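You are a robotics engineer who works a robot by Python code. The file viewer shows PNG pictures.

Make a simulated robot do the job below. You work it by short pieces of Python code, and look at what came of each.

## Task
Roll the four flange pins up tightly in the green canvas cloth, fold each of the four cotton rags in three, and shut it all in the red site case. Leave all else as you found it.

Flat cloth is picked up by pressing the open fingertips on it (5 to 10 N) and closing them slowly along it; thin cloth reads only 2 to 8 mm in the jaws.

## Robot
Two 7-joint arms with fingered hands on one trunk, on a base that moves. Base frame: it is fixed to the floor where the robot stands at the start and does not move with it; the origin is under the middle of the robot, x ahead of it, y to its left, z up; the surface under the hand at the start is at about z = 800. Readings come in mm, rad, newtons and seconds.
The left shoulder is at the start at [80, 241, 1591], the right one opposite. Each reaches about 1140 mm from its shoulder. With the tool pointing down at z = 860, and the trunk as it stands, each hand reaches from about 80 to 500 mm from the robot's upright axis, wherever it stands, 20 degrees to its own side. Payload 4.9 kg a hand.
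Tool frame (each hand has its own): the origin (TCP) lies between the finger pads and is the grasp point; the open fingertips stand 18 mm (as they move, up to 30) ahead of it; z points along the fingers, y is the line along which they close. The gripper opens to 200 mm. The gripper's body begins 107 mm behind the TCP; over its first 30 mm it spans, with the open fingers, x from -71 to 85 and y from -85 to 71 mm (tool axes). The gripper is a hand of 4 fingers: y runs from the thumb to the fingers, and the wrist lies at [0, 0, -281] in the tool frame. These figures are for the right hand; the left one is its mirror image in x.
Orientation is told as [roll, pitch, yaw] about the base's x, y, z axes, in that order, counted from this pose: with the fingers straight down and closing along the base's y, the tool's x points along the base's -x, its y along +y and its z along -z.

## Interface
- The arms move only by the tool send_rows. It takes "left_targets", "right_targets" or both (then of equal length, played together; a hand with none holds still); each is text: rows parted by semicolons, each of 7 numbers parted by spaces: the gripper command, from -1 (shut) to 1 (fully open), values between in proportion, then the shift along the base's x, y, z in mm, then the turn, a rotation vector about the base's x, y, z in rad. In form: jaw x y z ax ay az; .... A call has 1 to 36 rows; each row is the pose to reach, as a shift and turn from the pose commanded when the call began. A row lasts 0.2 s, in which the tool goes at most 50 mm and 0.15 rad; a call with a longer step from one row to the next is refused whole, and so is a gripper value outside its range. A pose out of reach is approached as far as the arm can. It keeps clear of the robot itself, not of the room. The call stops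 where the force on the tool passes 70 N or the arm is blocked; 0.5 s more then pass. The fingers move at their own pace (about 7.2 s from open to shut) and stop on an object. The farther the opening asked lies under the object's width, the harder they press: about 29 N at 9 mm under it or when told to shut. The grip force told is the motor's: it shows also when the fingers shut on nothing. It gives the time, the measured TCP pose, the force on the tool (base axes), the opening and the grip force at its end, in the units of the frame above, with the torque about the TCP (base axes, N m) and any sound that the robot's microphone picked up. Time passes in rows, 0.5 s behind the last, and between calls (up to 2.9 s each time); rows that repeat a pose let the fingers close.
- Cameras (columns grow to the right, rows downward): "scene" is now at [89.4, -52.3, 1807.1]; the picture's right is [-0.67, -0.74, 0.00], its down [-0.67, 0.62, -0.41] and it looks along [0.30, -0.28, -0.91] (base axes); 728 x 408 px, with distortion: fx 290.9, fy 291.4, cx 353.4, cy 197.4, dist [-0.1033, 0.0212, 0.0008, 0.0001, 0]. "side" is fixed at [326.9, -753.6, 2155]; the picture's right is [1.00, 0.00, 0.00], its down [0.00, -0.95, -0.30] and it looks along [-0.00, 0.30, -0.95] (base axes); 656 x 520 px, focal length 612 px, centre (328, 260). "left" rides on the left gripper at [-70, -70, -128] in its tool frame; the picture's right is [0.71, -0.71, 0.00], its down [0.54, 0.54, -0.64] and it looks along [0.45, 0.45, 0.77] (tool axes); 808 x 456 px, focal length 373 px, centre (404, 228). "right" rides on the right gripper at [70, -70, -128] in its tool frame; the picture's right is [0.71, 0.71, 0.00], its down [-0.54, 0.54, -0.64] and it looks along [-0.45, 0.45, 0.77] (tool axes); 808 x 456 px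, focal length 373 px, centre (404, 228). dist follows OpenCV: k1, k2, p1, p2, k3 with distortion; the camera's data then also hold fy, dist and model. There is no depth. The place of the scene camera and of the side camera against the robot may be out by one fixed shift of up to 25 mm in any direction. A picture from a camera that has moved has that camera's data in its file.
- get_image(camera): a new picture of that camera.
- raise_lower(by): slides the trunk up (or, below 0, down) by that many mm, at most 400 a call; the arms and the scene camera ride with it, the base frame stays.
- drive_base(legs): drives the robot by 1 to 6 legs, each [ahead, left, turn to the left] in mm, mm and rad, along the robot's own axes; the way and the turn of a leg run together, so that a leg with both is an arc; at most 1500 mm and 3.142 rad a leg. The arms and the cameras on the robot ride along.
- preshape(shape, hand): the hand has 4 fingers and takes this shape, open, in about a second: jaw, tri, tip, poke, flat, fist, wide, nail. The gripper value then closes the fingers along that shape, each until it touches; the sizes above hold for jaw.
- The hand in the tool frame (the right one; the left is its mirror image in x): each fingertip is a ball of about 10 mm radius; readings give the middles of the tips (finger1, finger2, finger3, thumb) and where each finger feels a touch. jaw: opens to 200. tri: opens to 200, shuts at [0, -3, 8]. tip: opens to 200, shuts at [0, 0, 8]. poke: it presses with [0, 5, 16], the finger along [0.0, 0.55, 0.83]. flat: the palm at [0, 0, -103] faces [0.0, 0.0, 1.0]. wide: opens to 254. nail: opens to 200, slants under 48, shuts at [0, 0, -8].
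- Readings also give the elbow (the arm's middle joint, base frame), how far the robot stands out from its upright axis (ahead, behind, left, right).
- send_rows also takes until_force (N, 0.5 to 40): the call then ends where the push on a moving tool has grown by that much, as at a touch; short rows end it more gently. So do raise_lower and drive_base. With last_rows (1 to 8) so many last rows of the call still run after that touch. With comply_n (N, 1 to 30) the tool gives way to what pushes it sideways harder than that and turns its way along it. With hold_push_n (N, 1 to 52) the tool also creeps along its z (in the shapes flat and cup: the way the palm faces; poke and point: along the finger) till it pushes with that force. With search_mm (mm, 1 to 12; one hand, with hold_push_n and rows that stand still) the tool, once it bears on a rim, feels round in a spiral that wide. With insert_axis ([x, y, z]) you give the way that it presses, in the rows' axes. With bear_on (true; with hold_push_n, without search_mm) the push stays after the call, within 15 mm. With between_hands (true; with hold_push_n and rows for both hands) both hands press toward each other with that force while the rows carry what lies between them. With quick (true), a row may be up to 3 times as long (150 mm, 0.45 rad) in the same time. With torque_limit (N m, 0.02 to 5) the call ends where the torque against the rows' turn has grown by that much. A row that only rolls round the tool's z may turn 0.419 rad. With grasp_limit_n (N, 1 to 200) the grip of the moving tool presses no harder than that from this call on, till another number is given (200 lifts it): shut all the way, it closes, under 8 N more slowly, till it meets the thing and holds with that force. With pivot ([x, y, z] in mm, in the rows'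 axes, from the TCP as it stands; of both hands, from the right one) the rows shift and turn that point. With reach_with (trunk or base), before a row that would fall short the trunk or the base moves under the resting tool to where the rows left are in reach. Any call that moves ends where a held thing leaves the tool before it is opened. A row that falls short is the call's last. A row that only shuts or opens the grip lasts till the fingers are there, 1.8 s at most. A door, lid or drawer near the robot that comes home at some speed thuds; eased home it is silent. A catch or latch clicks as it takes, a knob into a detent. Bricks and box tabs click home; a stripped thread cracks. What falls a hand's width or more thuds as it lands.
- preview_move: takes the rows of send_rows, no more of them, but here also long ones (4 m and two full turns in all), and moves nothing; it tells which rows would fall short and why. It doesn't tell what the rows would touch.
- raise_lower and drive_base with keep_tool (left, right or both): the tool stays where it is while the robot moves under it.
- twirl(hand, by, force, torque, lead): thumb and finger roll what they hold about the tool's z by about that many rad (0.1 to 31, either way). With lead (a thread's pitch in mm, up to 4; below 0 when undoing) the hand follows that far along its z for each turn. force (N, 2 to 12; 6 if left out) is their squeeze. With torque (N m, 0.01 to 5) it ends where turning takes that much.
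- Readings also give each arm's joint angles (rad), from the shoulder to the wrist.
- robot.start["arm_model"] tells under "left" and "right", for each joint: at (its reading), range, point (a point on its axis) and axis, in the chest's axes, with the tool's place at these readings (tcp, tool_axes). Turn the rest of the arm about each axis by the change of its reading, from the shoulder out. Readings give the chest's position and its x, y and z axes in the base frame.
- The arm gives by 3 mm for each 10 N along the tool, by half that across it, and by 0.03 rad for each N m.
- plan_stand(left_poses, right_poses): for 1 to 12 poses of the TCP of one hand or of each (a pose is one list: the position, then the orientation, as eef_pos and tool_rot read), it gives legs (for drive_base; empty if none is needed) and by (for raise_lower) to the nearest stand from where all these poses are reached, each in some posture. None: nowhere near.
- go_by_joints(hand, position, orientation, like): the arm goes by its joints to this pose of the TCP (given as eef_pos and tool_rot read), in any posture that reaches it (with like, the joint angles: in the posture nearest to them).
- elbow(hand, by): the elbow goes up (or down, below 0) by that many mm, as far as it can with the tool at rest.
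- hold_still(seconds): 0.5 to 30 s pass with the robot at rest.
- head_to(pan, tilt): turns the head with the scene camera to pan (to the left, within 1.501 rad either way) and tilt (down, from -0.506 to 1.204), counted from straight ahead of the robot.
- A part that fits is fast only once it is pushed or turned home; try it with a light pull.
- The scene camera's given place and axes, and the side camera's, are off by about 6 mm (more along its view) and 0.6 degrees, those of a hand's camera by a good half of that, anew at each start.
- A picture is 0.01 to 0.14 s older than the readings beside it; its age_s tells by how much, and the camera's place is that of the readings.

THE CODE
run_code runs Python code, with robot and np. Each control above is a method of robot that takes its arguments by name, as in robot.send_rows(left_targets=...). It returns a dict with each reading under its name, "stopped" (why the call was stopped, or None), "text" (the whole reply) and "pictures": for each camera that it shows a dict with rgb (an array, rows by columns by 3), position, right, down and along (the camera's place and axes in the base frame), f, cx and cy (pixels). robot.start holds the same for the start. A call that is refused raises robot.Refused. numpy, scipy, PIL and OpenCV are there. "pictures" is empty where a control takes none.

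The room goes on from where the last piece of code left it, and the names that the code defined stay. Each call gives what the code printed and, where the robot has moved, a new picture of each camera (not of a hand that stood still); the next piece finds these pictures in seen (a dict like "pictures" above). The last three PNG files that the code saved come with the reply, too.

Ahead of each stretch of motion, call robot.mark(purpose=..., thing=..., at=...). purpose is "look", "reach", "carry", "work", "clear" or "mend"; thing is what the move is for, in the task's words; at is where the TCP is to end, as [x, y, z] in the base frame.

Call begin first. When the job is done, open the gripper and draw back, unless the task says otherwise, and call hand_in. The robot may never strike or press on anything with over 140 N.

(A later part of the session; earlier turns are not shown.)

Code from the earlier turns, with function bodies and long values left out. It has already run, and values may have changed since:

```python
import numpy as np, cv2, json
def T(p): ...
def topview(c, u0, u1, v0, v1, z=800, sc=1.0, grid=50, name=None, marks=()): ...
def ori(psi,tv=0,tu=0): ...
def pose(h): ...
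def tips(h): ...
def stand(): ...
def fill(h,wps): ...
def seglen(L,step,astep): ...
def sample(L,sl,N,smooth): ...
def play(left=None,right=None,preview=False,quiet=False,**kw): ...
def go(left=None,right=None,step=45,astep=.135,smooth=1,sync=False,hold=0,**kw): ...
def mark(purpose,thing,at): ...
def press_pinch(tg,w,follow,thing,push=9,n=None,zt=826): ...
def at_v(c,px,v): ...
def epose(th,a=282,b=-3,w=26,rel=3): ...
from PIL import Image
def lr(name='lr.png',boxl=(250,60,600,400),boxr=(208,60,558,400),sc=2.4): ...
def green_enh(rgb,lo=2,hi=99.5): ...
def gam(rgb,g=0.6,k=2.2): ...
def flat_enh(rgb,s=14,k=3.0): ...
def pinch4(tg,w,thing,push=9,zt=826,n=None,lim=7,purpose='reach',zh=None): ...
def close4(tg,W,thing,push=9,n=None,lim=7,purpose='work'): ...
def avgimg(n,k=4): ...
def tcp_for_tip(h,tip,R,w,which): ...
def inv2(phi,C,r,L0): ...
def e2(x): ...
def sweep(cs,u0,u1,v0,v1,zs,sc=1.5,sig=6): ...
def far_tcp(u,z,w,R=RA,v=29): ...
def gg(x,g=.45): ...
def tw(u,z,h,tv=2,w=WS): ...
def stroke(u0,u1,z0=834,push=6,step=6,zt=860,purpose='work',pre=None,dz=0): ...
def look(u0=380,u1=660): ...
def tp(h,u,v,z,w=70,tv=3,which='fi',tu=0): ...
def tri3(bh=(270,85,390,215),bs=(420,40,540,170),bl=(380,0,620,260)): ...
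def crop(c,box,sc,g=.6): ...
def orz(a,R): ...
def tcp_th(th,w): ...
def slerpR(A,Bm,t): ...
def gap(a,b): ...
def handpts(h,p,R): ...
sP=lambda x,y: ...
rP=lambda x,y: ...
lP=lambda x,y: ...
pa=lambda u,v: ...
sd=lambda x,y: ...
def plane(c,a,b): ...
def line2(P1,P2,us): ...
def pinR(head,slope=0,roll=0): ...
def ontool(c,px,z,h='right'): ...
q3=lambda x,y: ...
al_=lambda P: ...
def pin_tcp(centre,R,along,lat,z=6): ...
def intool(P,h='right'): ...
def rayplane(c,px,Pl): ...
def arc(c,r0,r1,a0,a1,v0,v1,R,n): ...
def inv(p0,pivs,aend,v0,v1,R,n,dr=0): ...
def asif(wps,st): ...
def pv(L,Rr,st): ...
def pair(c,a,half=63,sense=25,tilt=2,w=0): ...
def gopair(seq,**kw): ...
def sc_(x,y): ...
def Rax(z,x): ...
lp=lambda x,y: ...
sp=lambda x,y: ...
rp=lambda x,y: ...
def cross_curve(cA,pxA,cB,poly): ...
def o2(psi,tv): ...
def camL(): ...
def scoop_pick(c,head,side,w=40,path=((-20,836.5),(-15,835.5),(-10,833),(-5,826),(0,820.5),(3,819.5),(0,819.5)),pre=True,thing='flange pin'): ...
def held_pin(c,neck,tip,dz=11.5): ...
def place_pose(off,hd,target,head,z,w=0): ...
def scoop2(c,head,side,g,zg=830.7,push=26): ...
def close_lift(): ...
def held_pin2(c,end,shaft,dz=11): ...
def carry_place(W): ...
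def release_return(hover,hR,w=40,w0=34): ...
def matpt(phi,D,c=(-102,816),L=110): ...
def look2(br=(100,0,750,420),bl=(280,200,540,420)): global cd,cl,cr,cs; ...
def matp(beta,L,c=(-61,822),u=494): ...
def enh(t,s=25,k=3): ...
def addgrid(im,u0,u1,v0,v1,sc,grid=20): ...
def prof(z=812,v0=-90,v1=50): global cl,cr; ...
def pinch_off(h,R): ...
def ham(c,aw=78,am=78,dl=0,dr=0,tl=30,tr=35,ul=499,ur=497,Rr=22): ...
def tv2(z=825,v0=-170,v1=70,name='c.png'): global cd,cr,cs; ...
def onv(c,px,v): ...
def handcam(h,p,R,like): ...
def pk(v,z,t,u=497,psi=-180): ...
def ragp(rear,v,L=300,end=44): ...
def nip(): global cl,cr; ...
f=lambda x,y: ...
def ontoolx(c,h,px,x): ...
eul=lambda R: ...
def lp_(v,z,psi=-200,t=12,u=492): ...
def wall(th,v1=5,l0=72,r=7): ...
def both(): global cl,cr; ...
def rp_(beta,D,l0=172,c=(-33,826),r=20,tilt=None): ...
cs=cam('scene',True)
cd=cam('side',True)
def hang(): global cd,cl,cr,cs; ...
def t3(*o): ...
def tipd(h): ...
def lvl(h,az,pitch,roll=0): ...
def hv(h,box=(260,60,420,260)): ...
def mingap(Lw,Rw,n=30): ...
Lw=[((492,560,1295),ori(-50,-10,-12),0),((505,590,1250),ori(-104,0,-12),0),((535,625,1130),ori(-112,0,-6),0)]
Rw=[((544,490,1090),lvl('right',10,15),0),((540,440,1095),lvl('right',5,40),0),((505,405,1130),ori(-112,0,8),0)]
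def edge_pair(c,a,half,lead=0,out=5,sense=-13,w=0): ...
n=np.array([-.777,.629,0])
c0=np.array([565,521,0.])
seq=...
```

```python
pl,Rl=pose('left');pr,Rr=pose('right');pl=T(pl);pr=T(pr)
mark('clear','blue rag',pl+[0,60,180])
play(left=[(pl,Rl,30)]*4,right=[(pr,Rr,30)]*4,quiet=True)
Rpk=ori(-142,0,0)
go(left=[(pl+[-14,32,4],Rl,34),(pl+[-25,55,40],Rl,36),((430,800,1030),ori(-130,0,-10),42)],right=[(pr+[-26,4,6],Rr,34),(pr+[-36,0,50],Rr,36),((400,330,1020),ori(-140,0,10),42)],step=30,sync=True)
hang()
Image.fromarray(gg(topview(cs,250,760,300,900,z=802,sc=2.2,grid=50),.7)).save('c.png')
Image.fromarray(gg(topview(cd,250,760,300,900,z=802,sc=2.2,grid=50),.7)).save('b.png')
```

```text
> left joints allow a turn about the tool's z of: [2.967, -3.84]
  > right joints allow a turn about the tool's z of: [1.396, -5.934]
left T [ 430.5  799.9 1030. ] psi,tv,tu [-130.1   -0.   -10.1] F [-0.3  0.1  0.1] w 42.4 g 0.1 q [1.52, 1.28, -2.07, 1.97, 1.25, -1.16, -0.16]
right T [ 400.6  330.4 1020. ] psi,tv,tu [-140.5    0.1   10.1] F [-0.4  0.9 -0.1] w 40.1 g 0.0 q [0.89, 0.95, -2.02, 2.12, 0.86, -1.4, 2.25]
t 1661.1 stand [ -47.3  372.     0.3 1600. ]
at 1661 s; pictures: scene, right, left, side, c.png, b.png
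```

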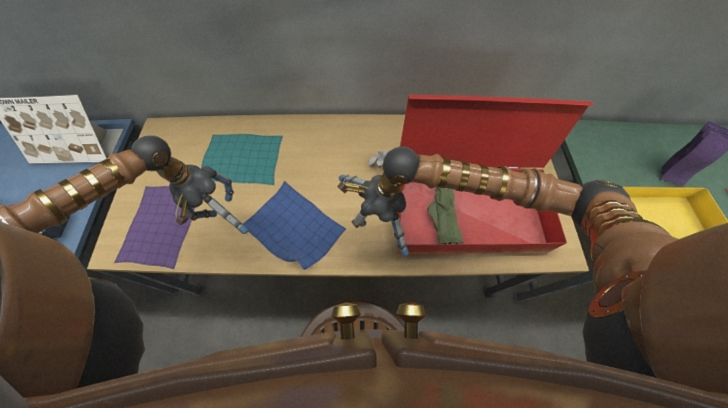

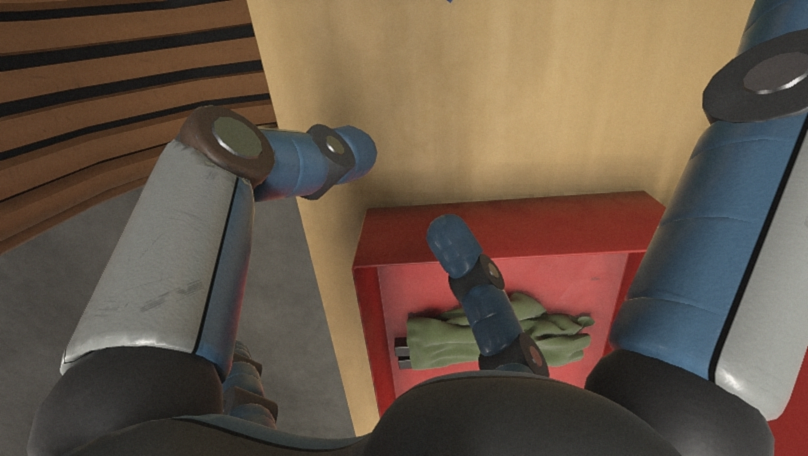

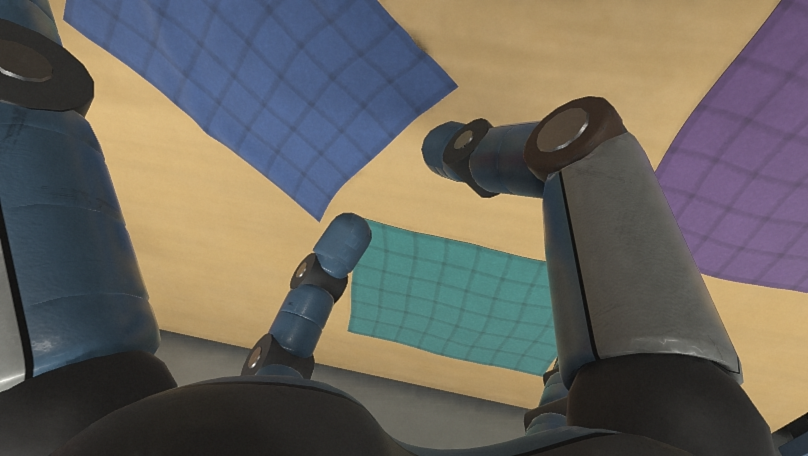

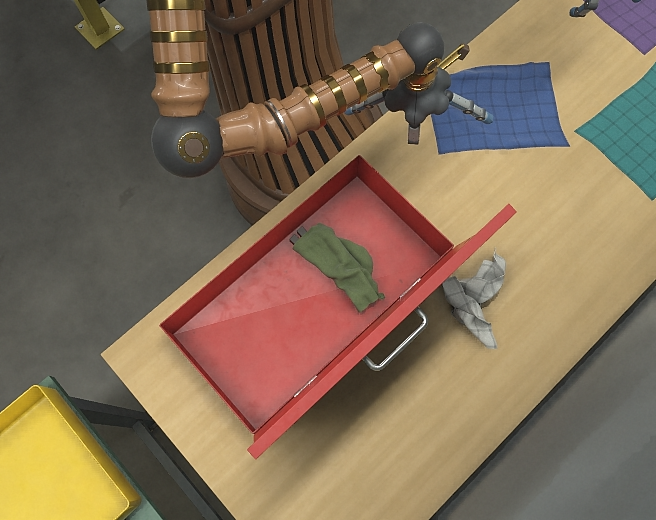

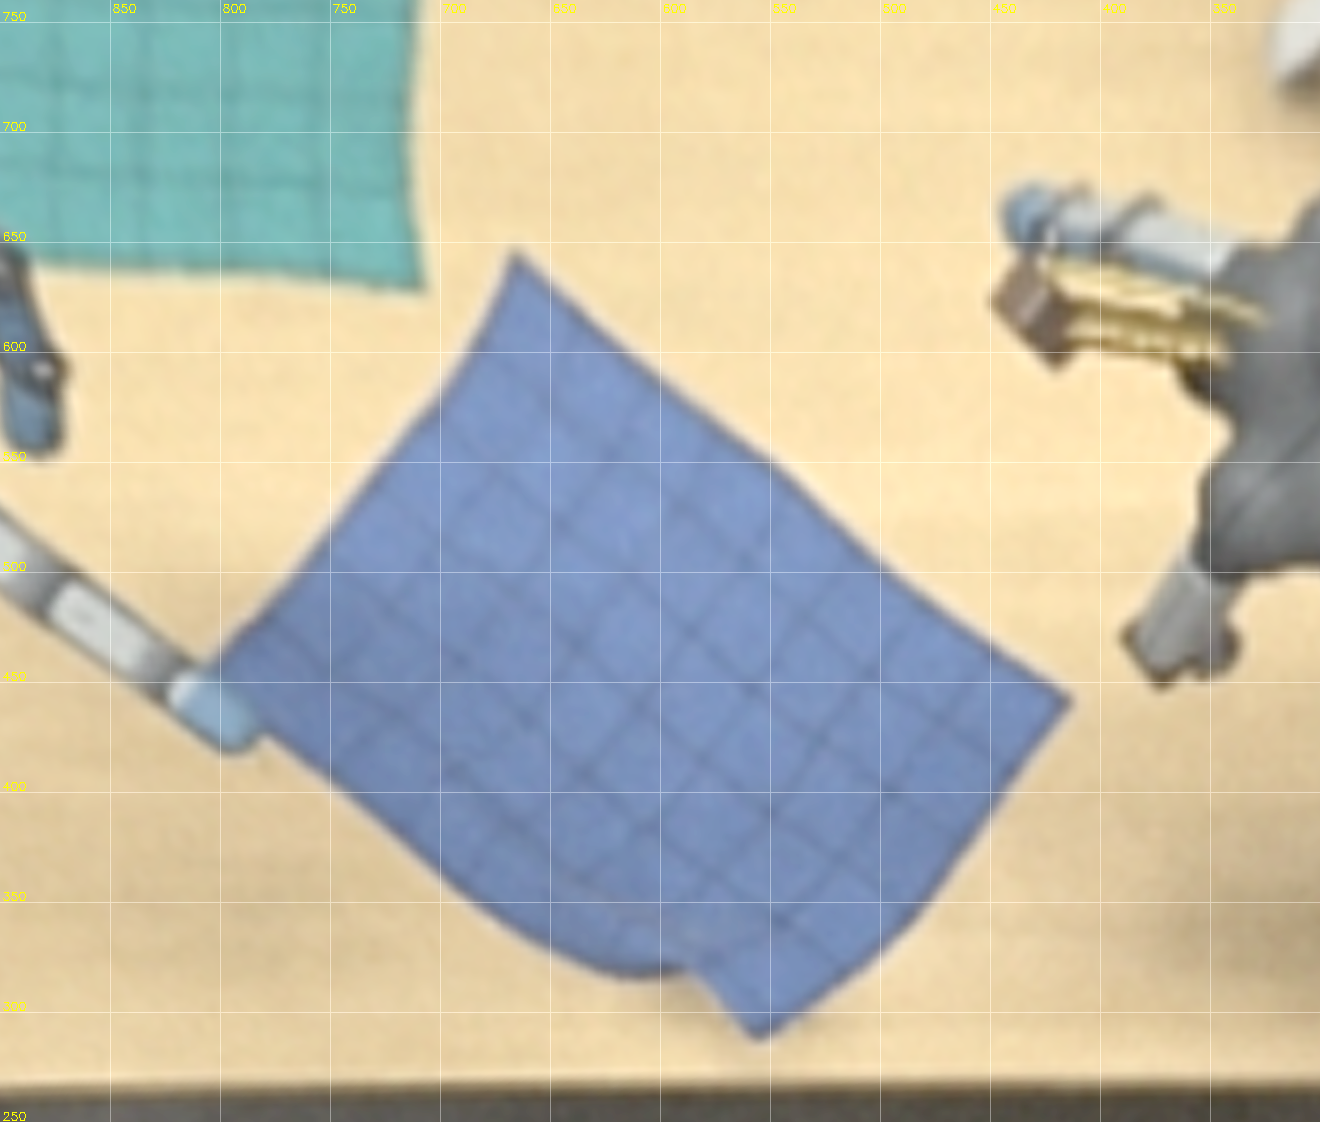

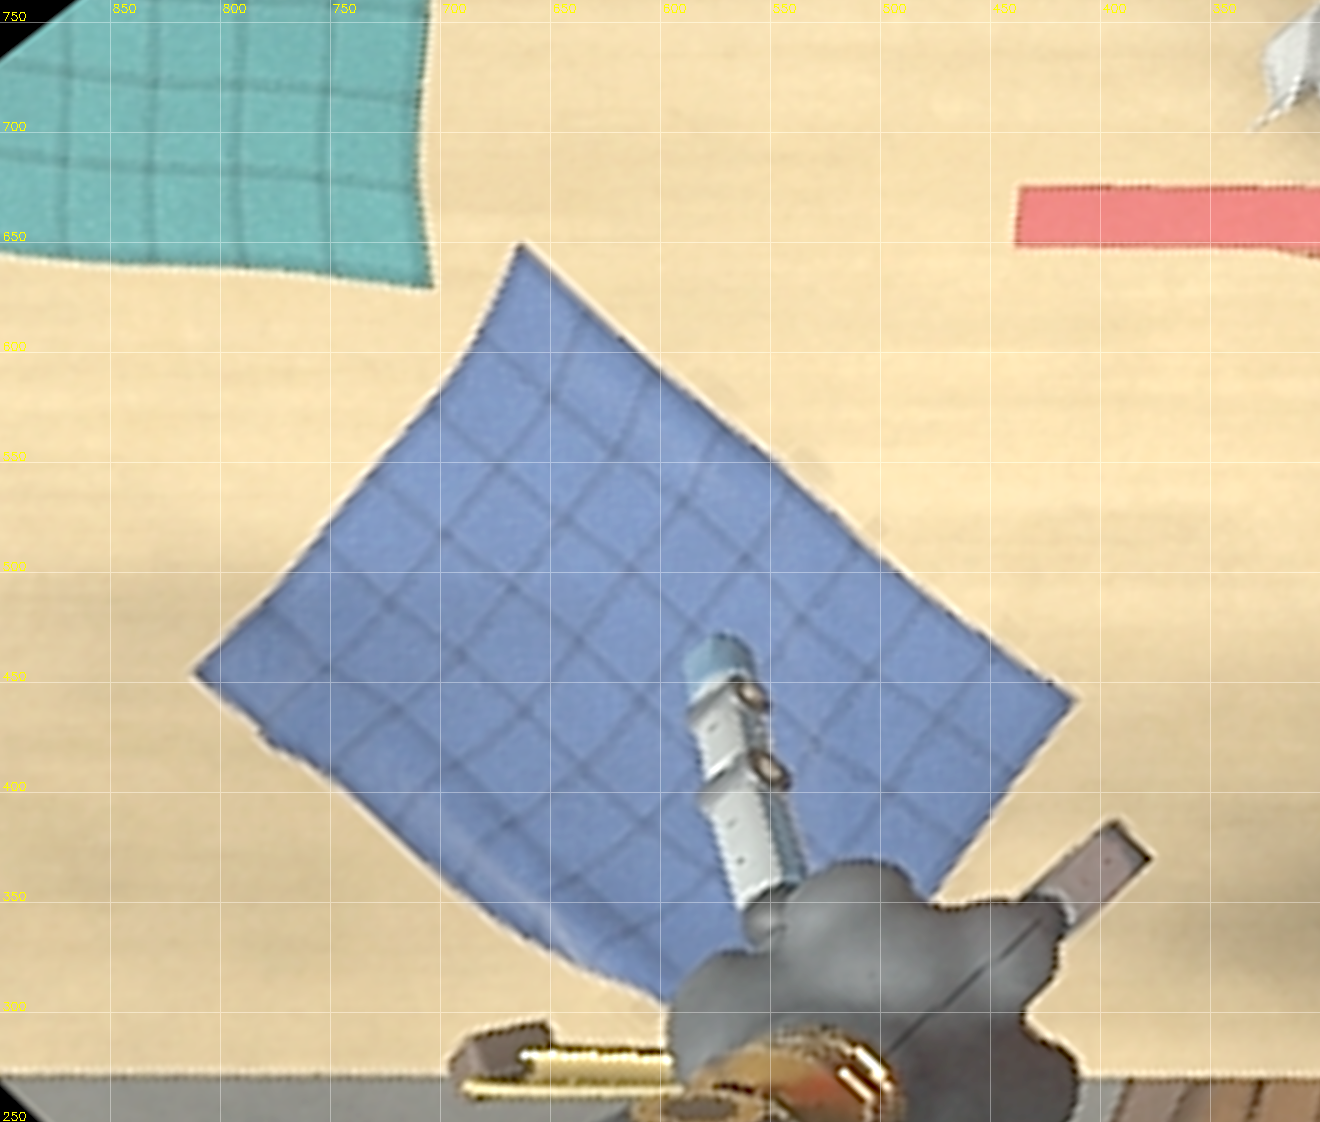

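```python
Rq=ori(-29)
mark('reach','canvas',(496,99,852))
go(right=[((450,220,1030),ori(-100,0,5),40),((492,115,985),ori(-40),36),((496,99,930),Rq,36),((496,99,852),Rq,36)],step=32,astep=.13,hold=1)
cr=avgimg('right',4);print(tips('right'))
Image.fromarray(gg(topview(cr,340,650,-60,220,z=812,sc=3.5,grid=20,marks=tips('right')),.55)).save('a.png')
```

```text
> right joints allow a turn about the tool's z of: [4.363, -3.142]
right T [495.6  98.6 852.1] psi,tv,tu [-28.9   0.2   0.3] F [ 0.5  0.6 -0.7] w 34.6 g 0.1 q [0.92, 1.15, -2.29, 1.62, 1.01, -0.94, -0.02]
t 1665.7 stand [ -47.3  372.     0.3 1600.4]
[[367.6 169.6 866.5]
 [508.7 123.5 842.9]
 [620.9  28.9 862.7]
 [481.6  74.4 844.1]]
at 1666 s; pictures: scene, right, side, a.png
```

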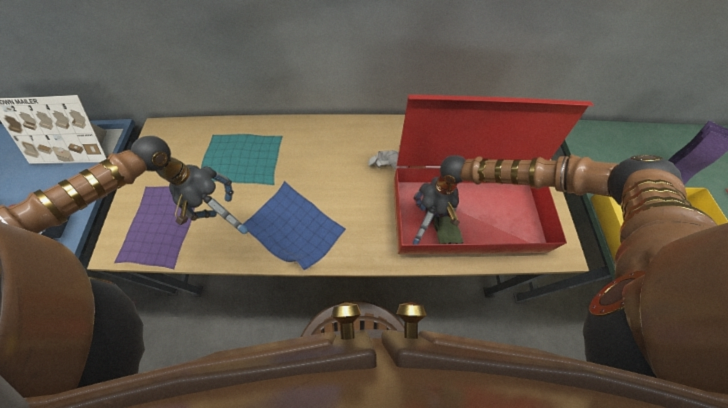

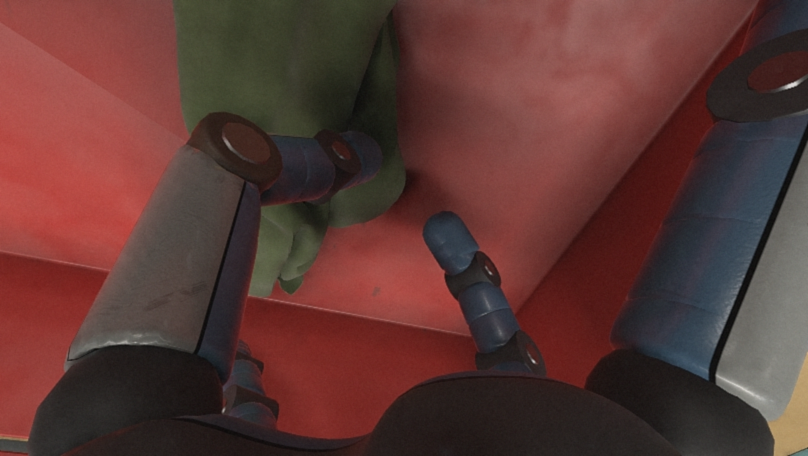

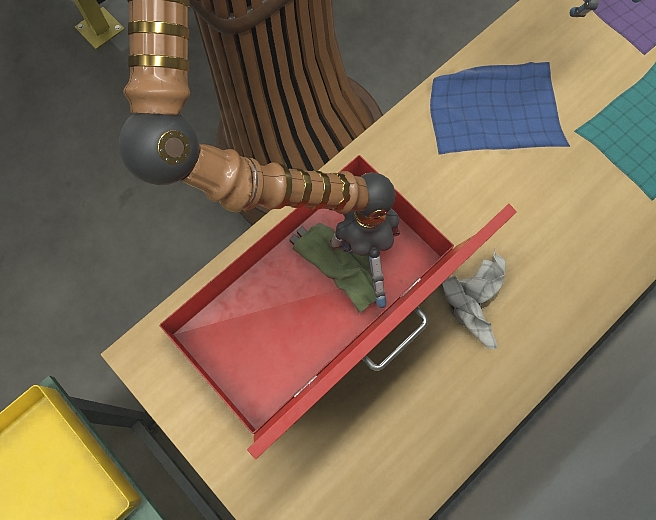

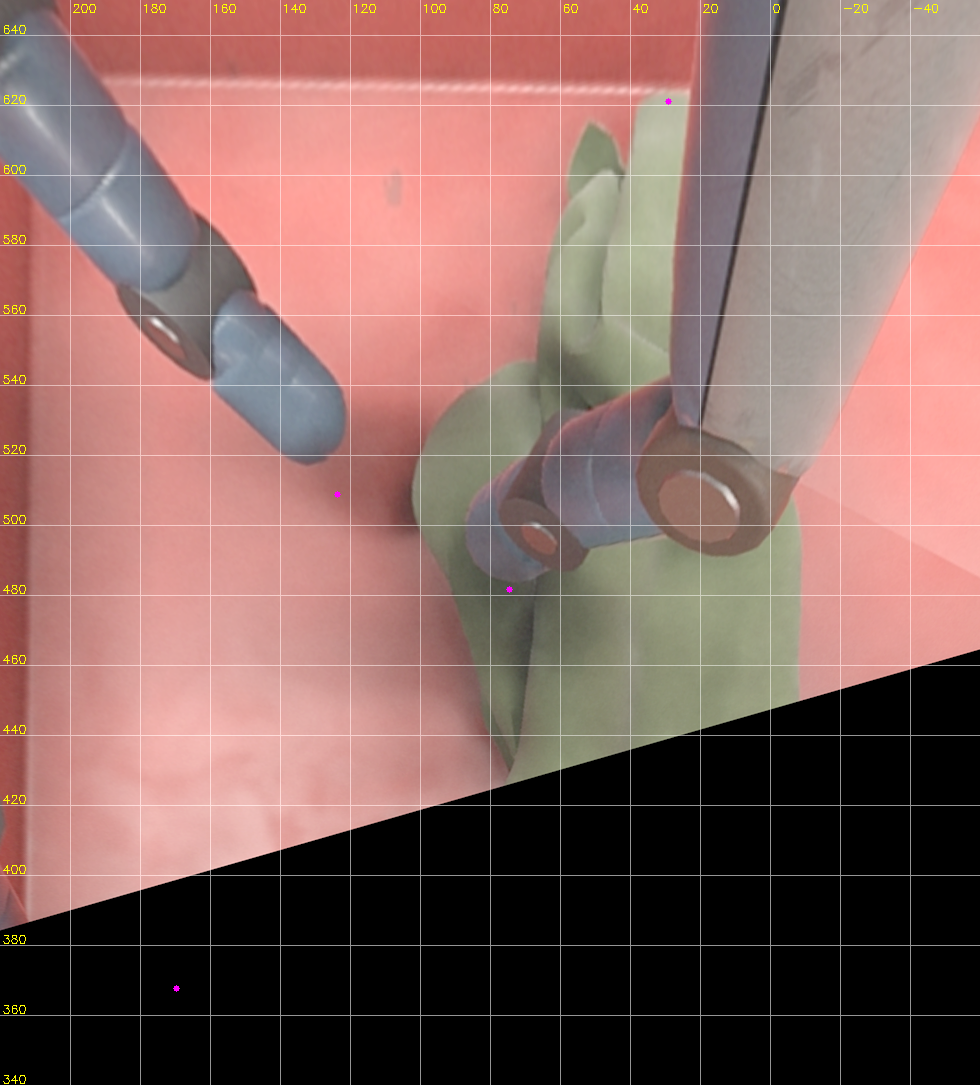

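```python
import inspect
hang()
Image.fromarray(gg(cd['rgb'],.7)).resize((1312,1040),Image.BICUBIC).save('a.png')
Image.fromarray(gg(cs['rgb'],.7)).resize((1456,816),Image.BICUBIC).save('b.png')
tv2(z=812,v0=-80,v1=150)
print(tips('right'),stand())
```

```text
[401.  71. 981.]
[[367.6 169.6 866.5]
 [508.7 123.5 842.9]
 [620.9  28.9 862.7]
 [481.6  74.4 844.1]] (np.float64(-47.347878154501316), np.float64(372.04873126280984), np.float64(0.33312281489022905), 1600.4)
at 1666 s; pictures: a.png, b.png, c.png
```

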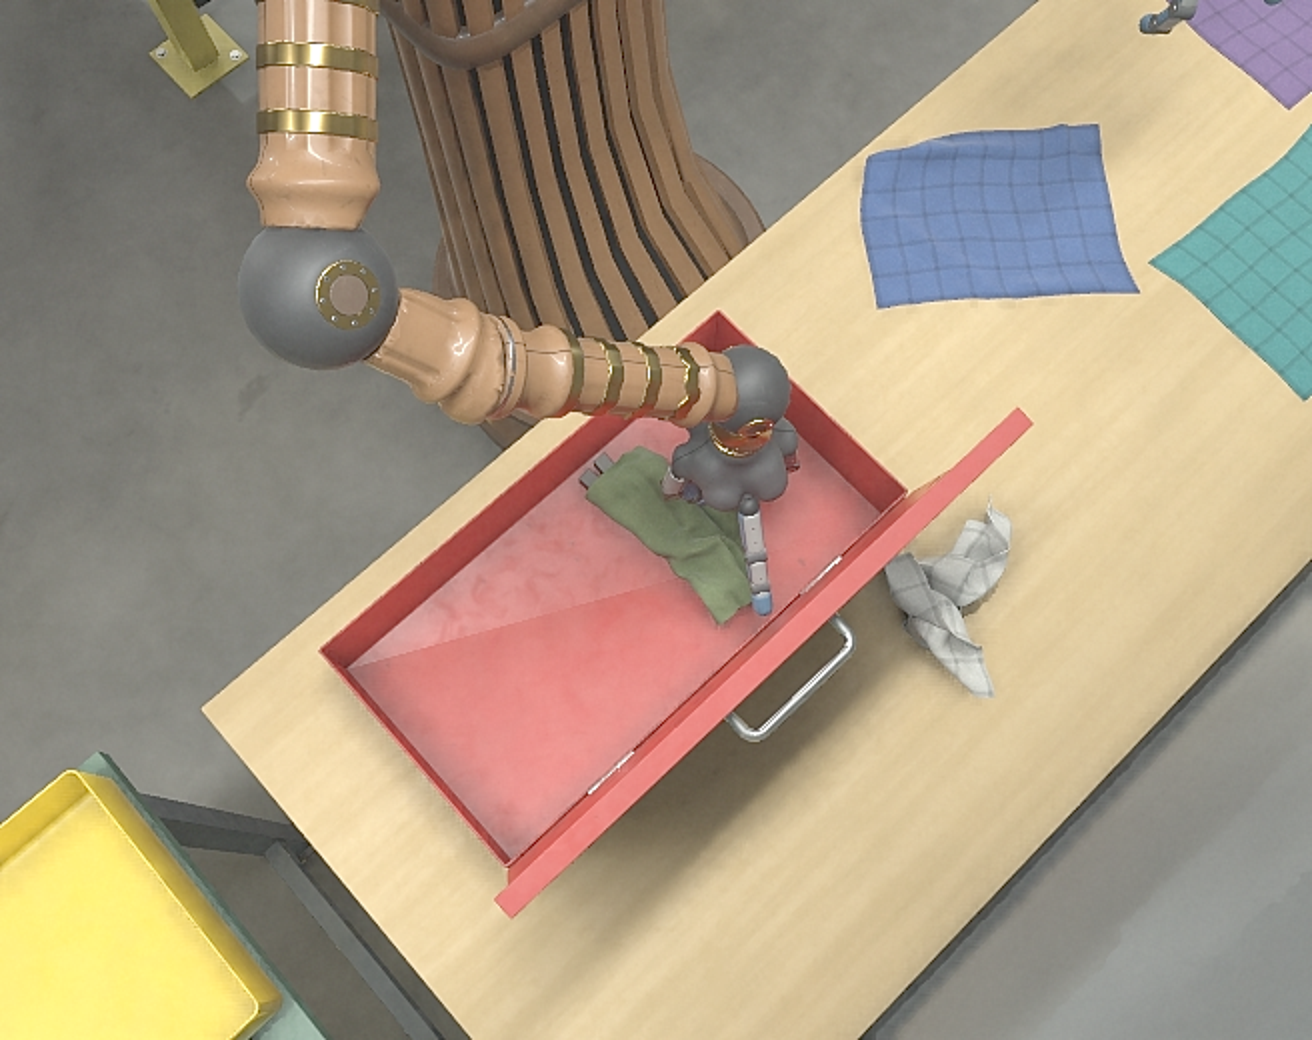

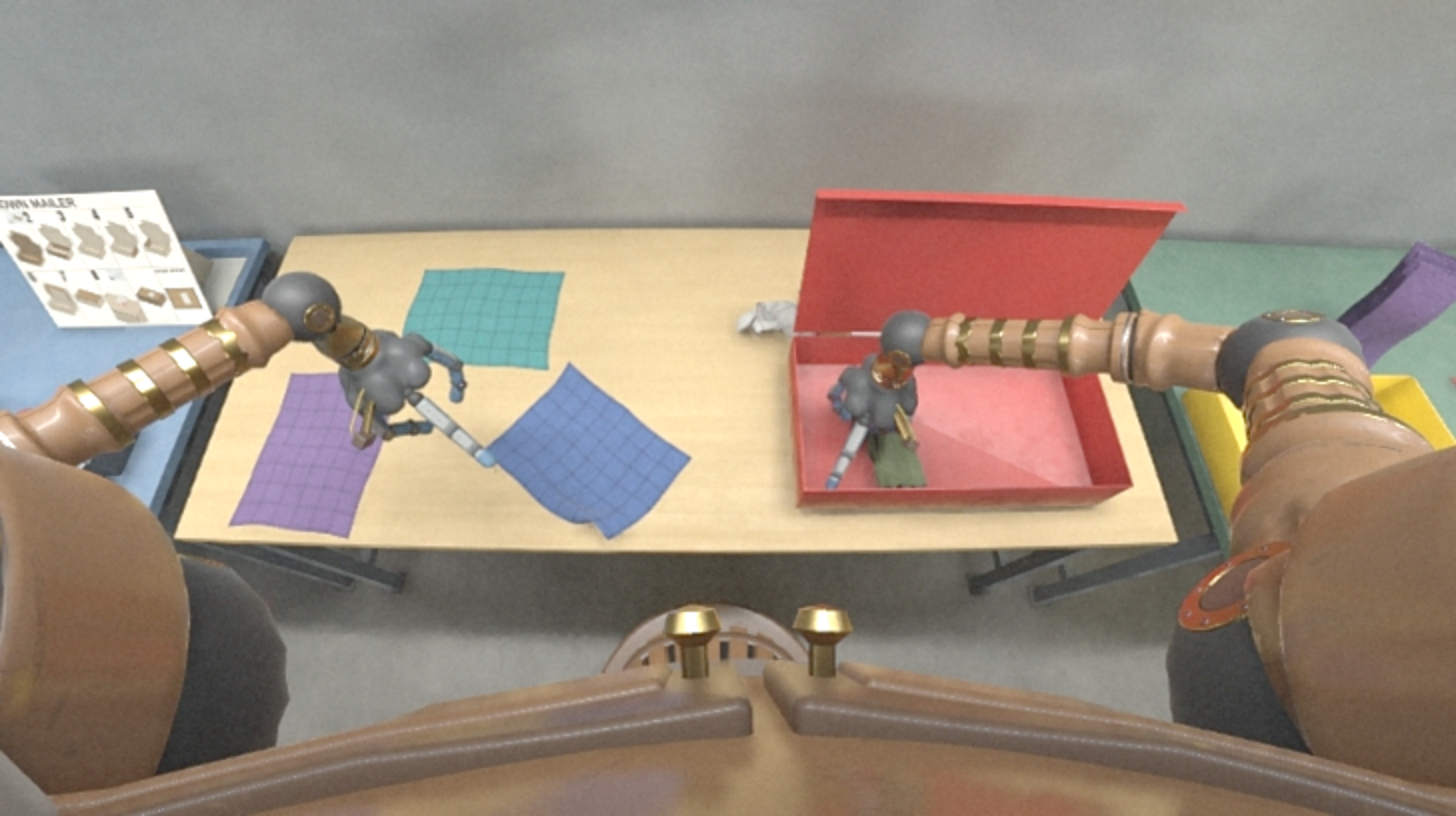

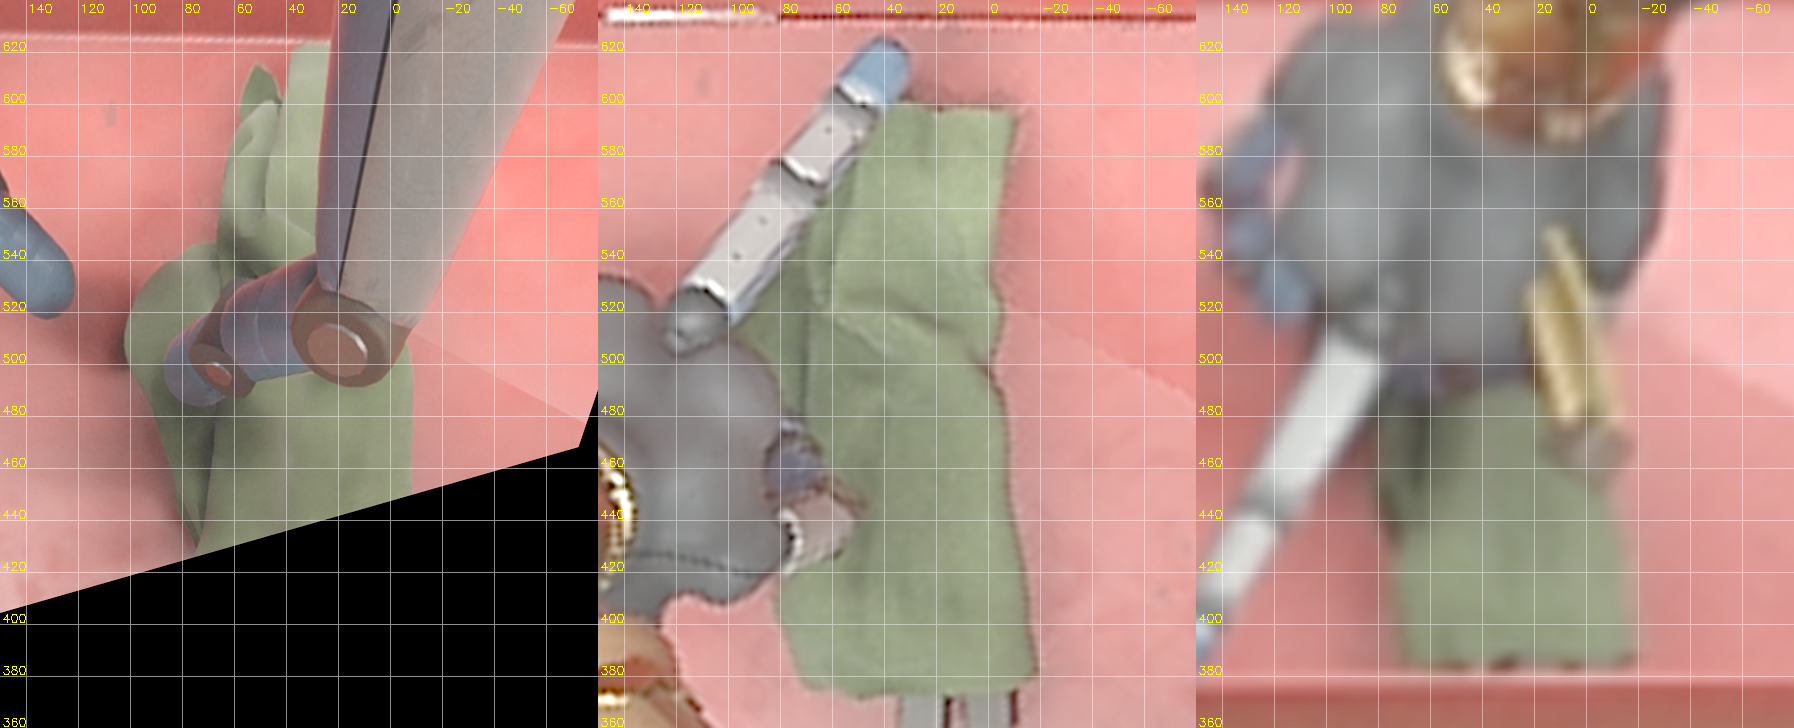

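```python
Rq=ori(-32)
r=press_pinch({'right':((498,99),Rq,(-.5,-.86))},36,8,'canvas',push=11,zt=830)
print(tipd('right'),tips('right'))
```

```text
{'right': (np.float64(825.0), np.float64(10.6))}
  > left_mean force: [-0.98, 0.46, 0.23]
  > right_mean force: [2.64, 0.74, 7.46]
  > right joints allow a turn about the tool's z of: [4.014, -3.142]
right T [494.6  91.1 822.2] psi,tv,tu [-31.9  -0.3  -0.5] F [-0.6 -0.   5.9] w 12.8 g 7.1 q [0.92, 1.1, -2.3, 1.54, 0.97, -0.92, 0.01]
t 1671.0 stand [ -47.3  371.9    0.3 1600.4]
right [[127.2, 0.3, 0.0], [-0.3, -0.3, 5.3], [-126.6, 0.3, 0.6], [-0.1, -20.7, 5.2]]
20.4 [[386.8 158.6 820.9]
 [494.7  90.6 816.9]
 [602.2  24.4 822.9]
 [483.8  73.4 817.1]]
at 1671 s; pictures: scene, right, side
```

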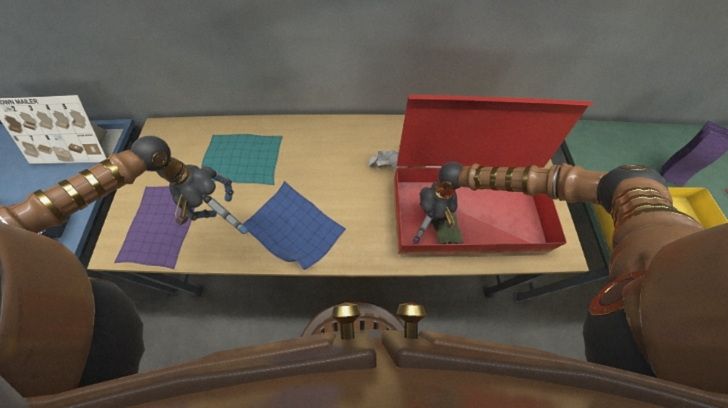

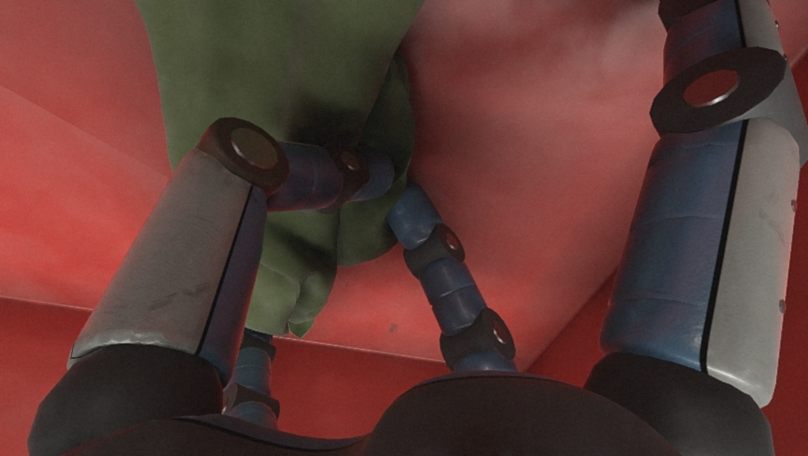

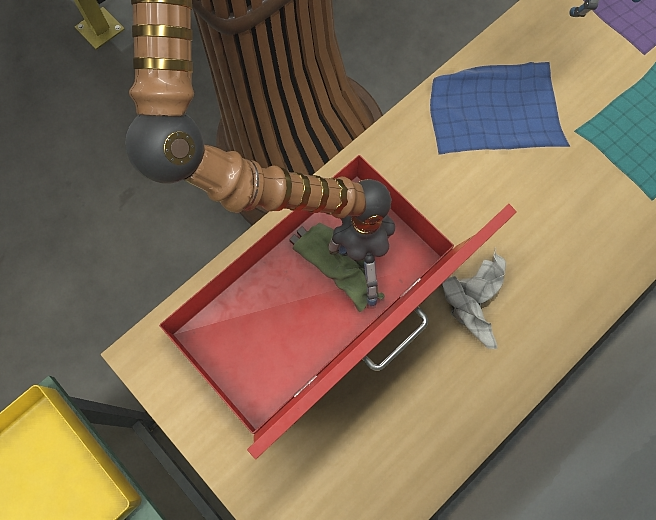

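```python
mark('mend','green canvas cloth',[492,118,905])
r=go(right=[((494.5,93,828),Rq,0),((494,102,855),Rq,0),((492,118,905),Rq,0)],step=8,grasp_limit_n=16)
print(tipd('right'))
tv2(z=812,v0=-80,v1=150)
```

```text
> right joints allow a turn about the tool's z of: [4.538, -3.316]
right T [490.9 116.9 900.8] psi,tv,tu [-31.9  -0.    0.3] F [-1.2 -3.9 -5.1] w 11.3 g 16.1 q [0.94, 1.2, -2.25, 1.75, 1.0, -1.03, 0.1]
t 1674.6 stand [ -47.3  372.     0.3 1601. ]
20.2
[ 394.   94. 1029.]
at 1675 s; pictures: scene, right, side, c.png
```

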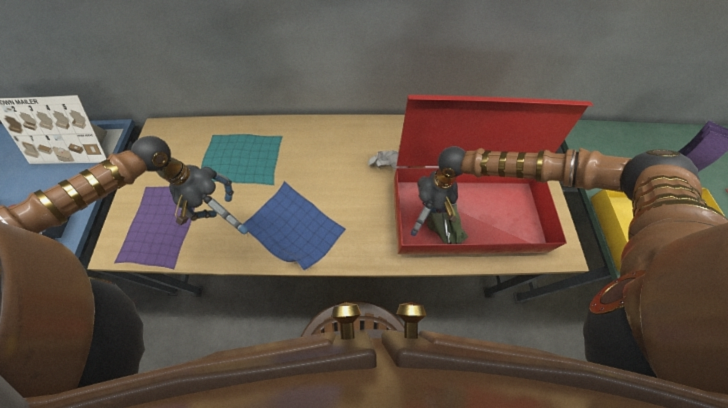

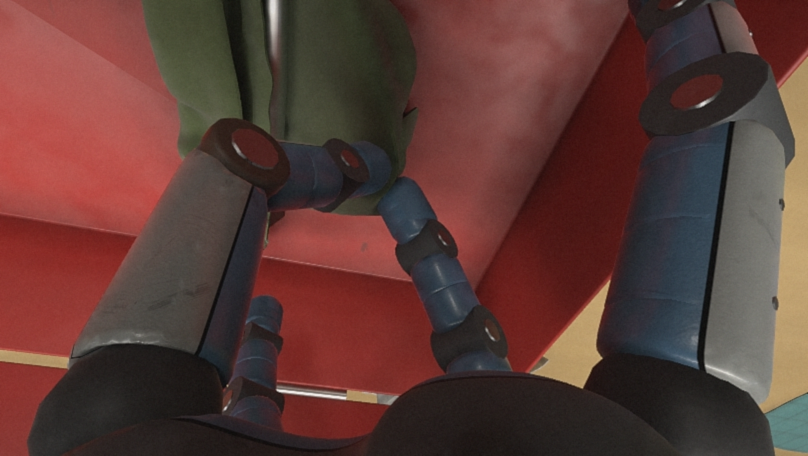

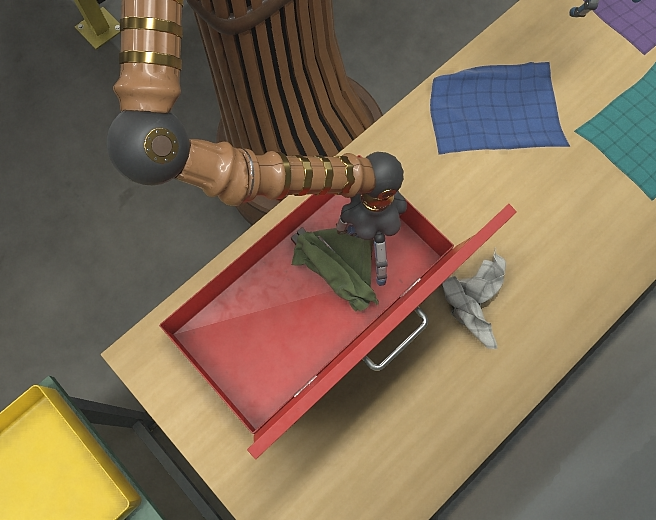

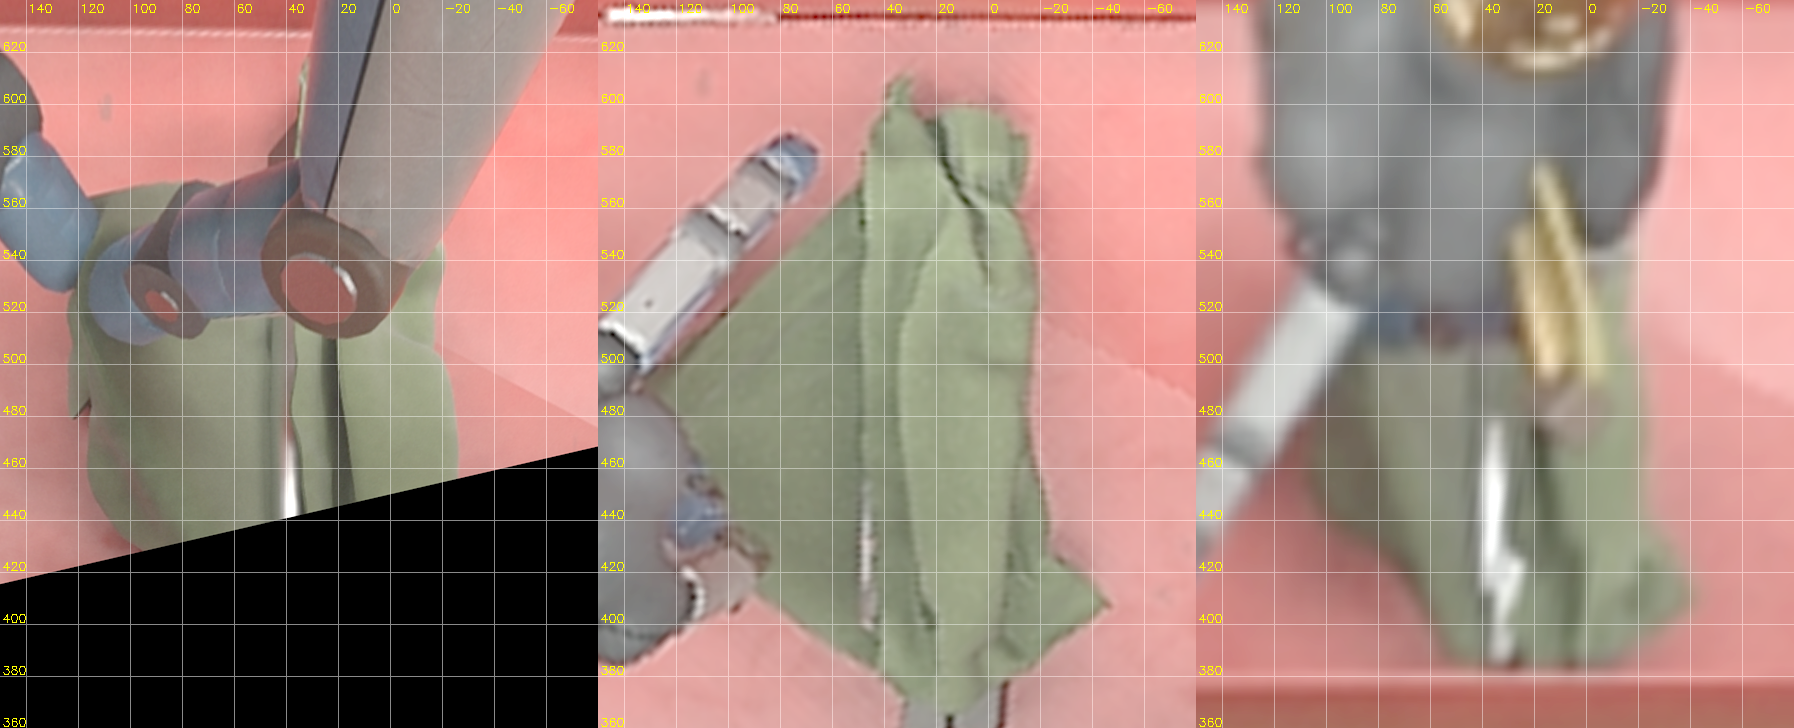

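```python
mark('mend','green canvas cloth',[488,180,990])
r=go(right=[((491,135,935),Rq,0),((488,180,990),Rq,0)],step=9,grasp_limit_n=18)
print(tipd('right'))
tv2(z=812,v0=-60,v1=170)
```

```text
> right joints allow a turn about the tool's z of: [3.665, -3.491]
right T [488.6 180.5 990.1] psi,tv,tu [-31.9  -0.1   0.3] F [ 0.1 -3.7 -5.7] w 10.5 g 18.1 q [0.88, 1.26, -2.13, 1.93, 1.05, -1.19, 0.24]
t 1678.5 stand [ -47.3  372.     0.3 1600. ]
18.5
[ 392.  158. 1118.]
at 1682 s; pictures: scene, right, side, c.png
```

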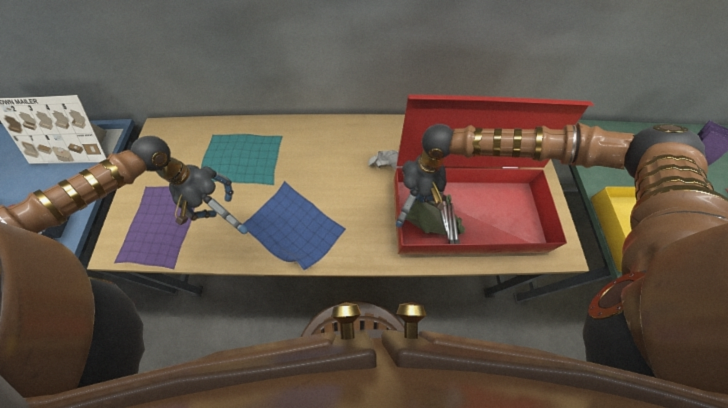

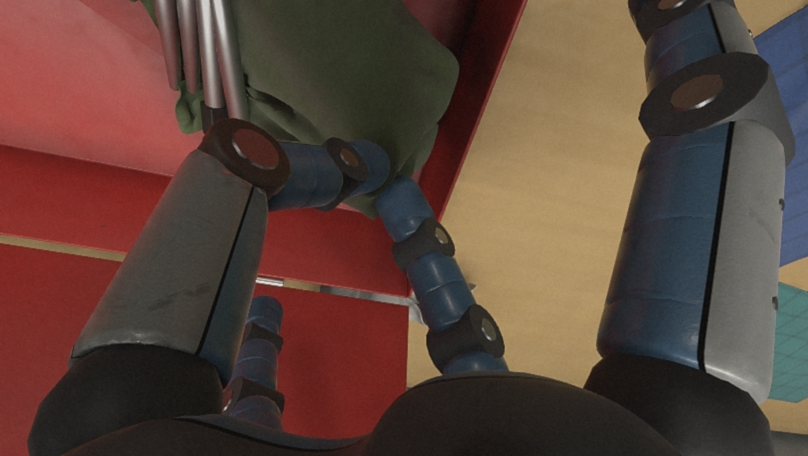

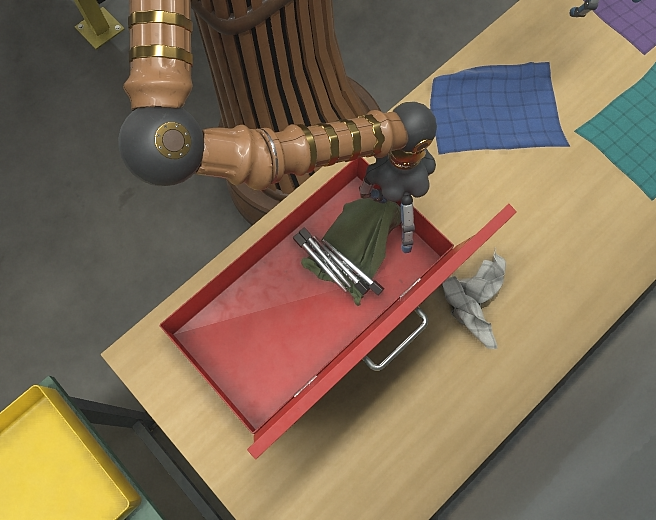

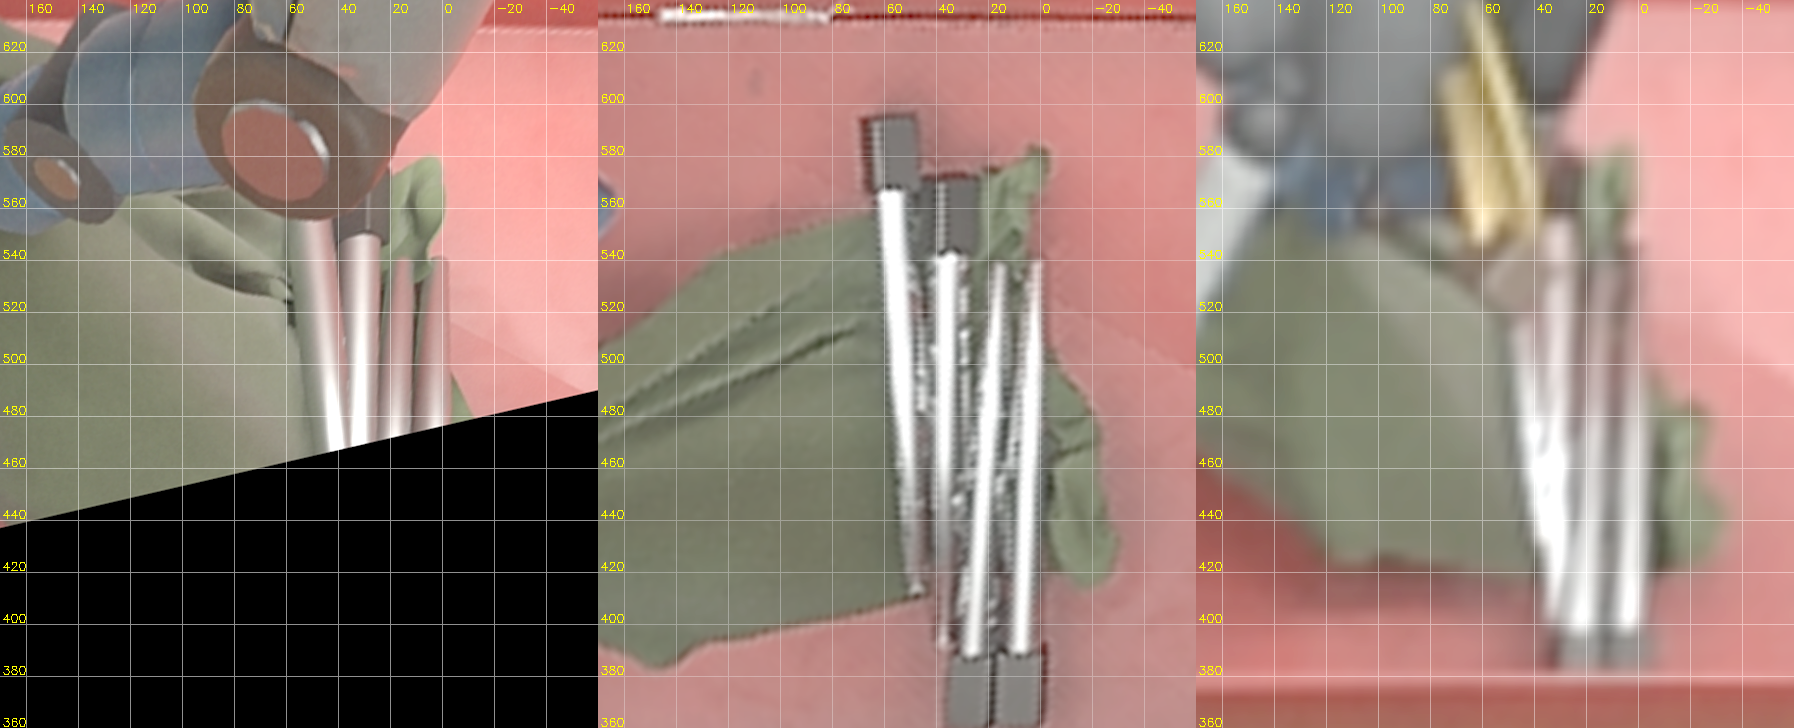

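```python
mark('mend','green canvas cloth',[486,228,1075])
r=go(right=[((486,228,1075),Rq,0)],step=8,grasp_limit_n=20)
print(tipd('right'))
tv2(z=812,v0=-60,v1=170)
```

```text
> right joints allow a turn about the tool's z of: [3.142, -3.491]
right T [ 485.9  229.6 1076.3] psi,tv,tu [-32.    0.   -0.3] F [-0.2  0.3 -1.1] w 10.1 g 19.3 q [0.8, 1.34, -2.0, 2.05, 1.15, -1.31, 0.36]
t 1685.4 stand [ -47.3  372.     0.3 1601.6]
18.5
[ 390.  208. 1205.]
at 1692 s; pictures: scene, right, side, c.png
```

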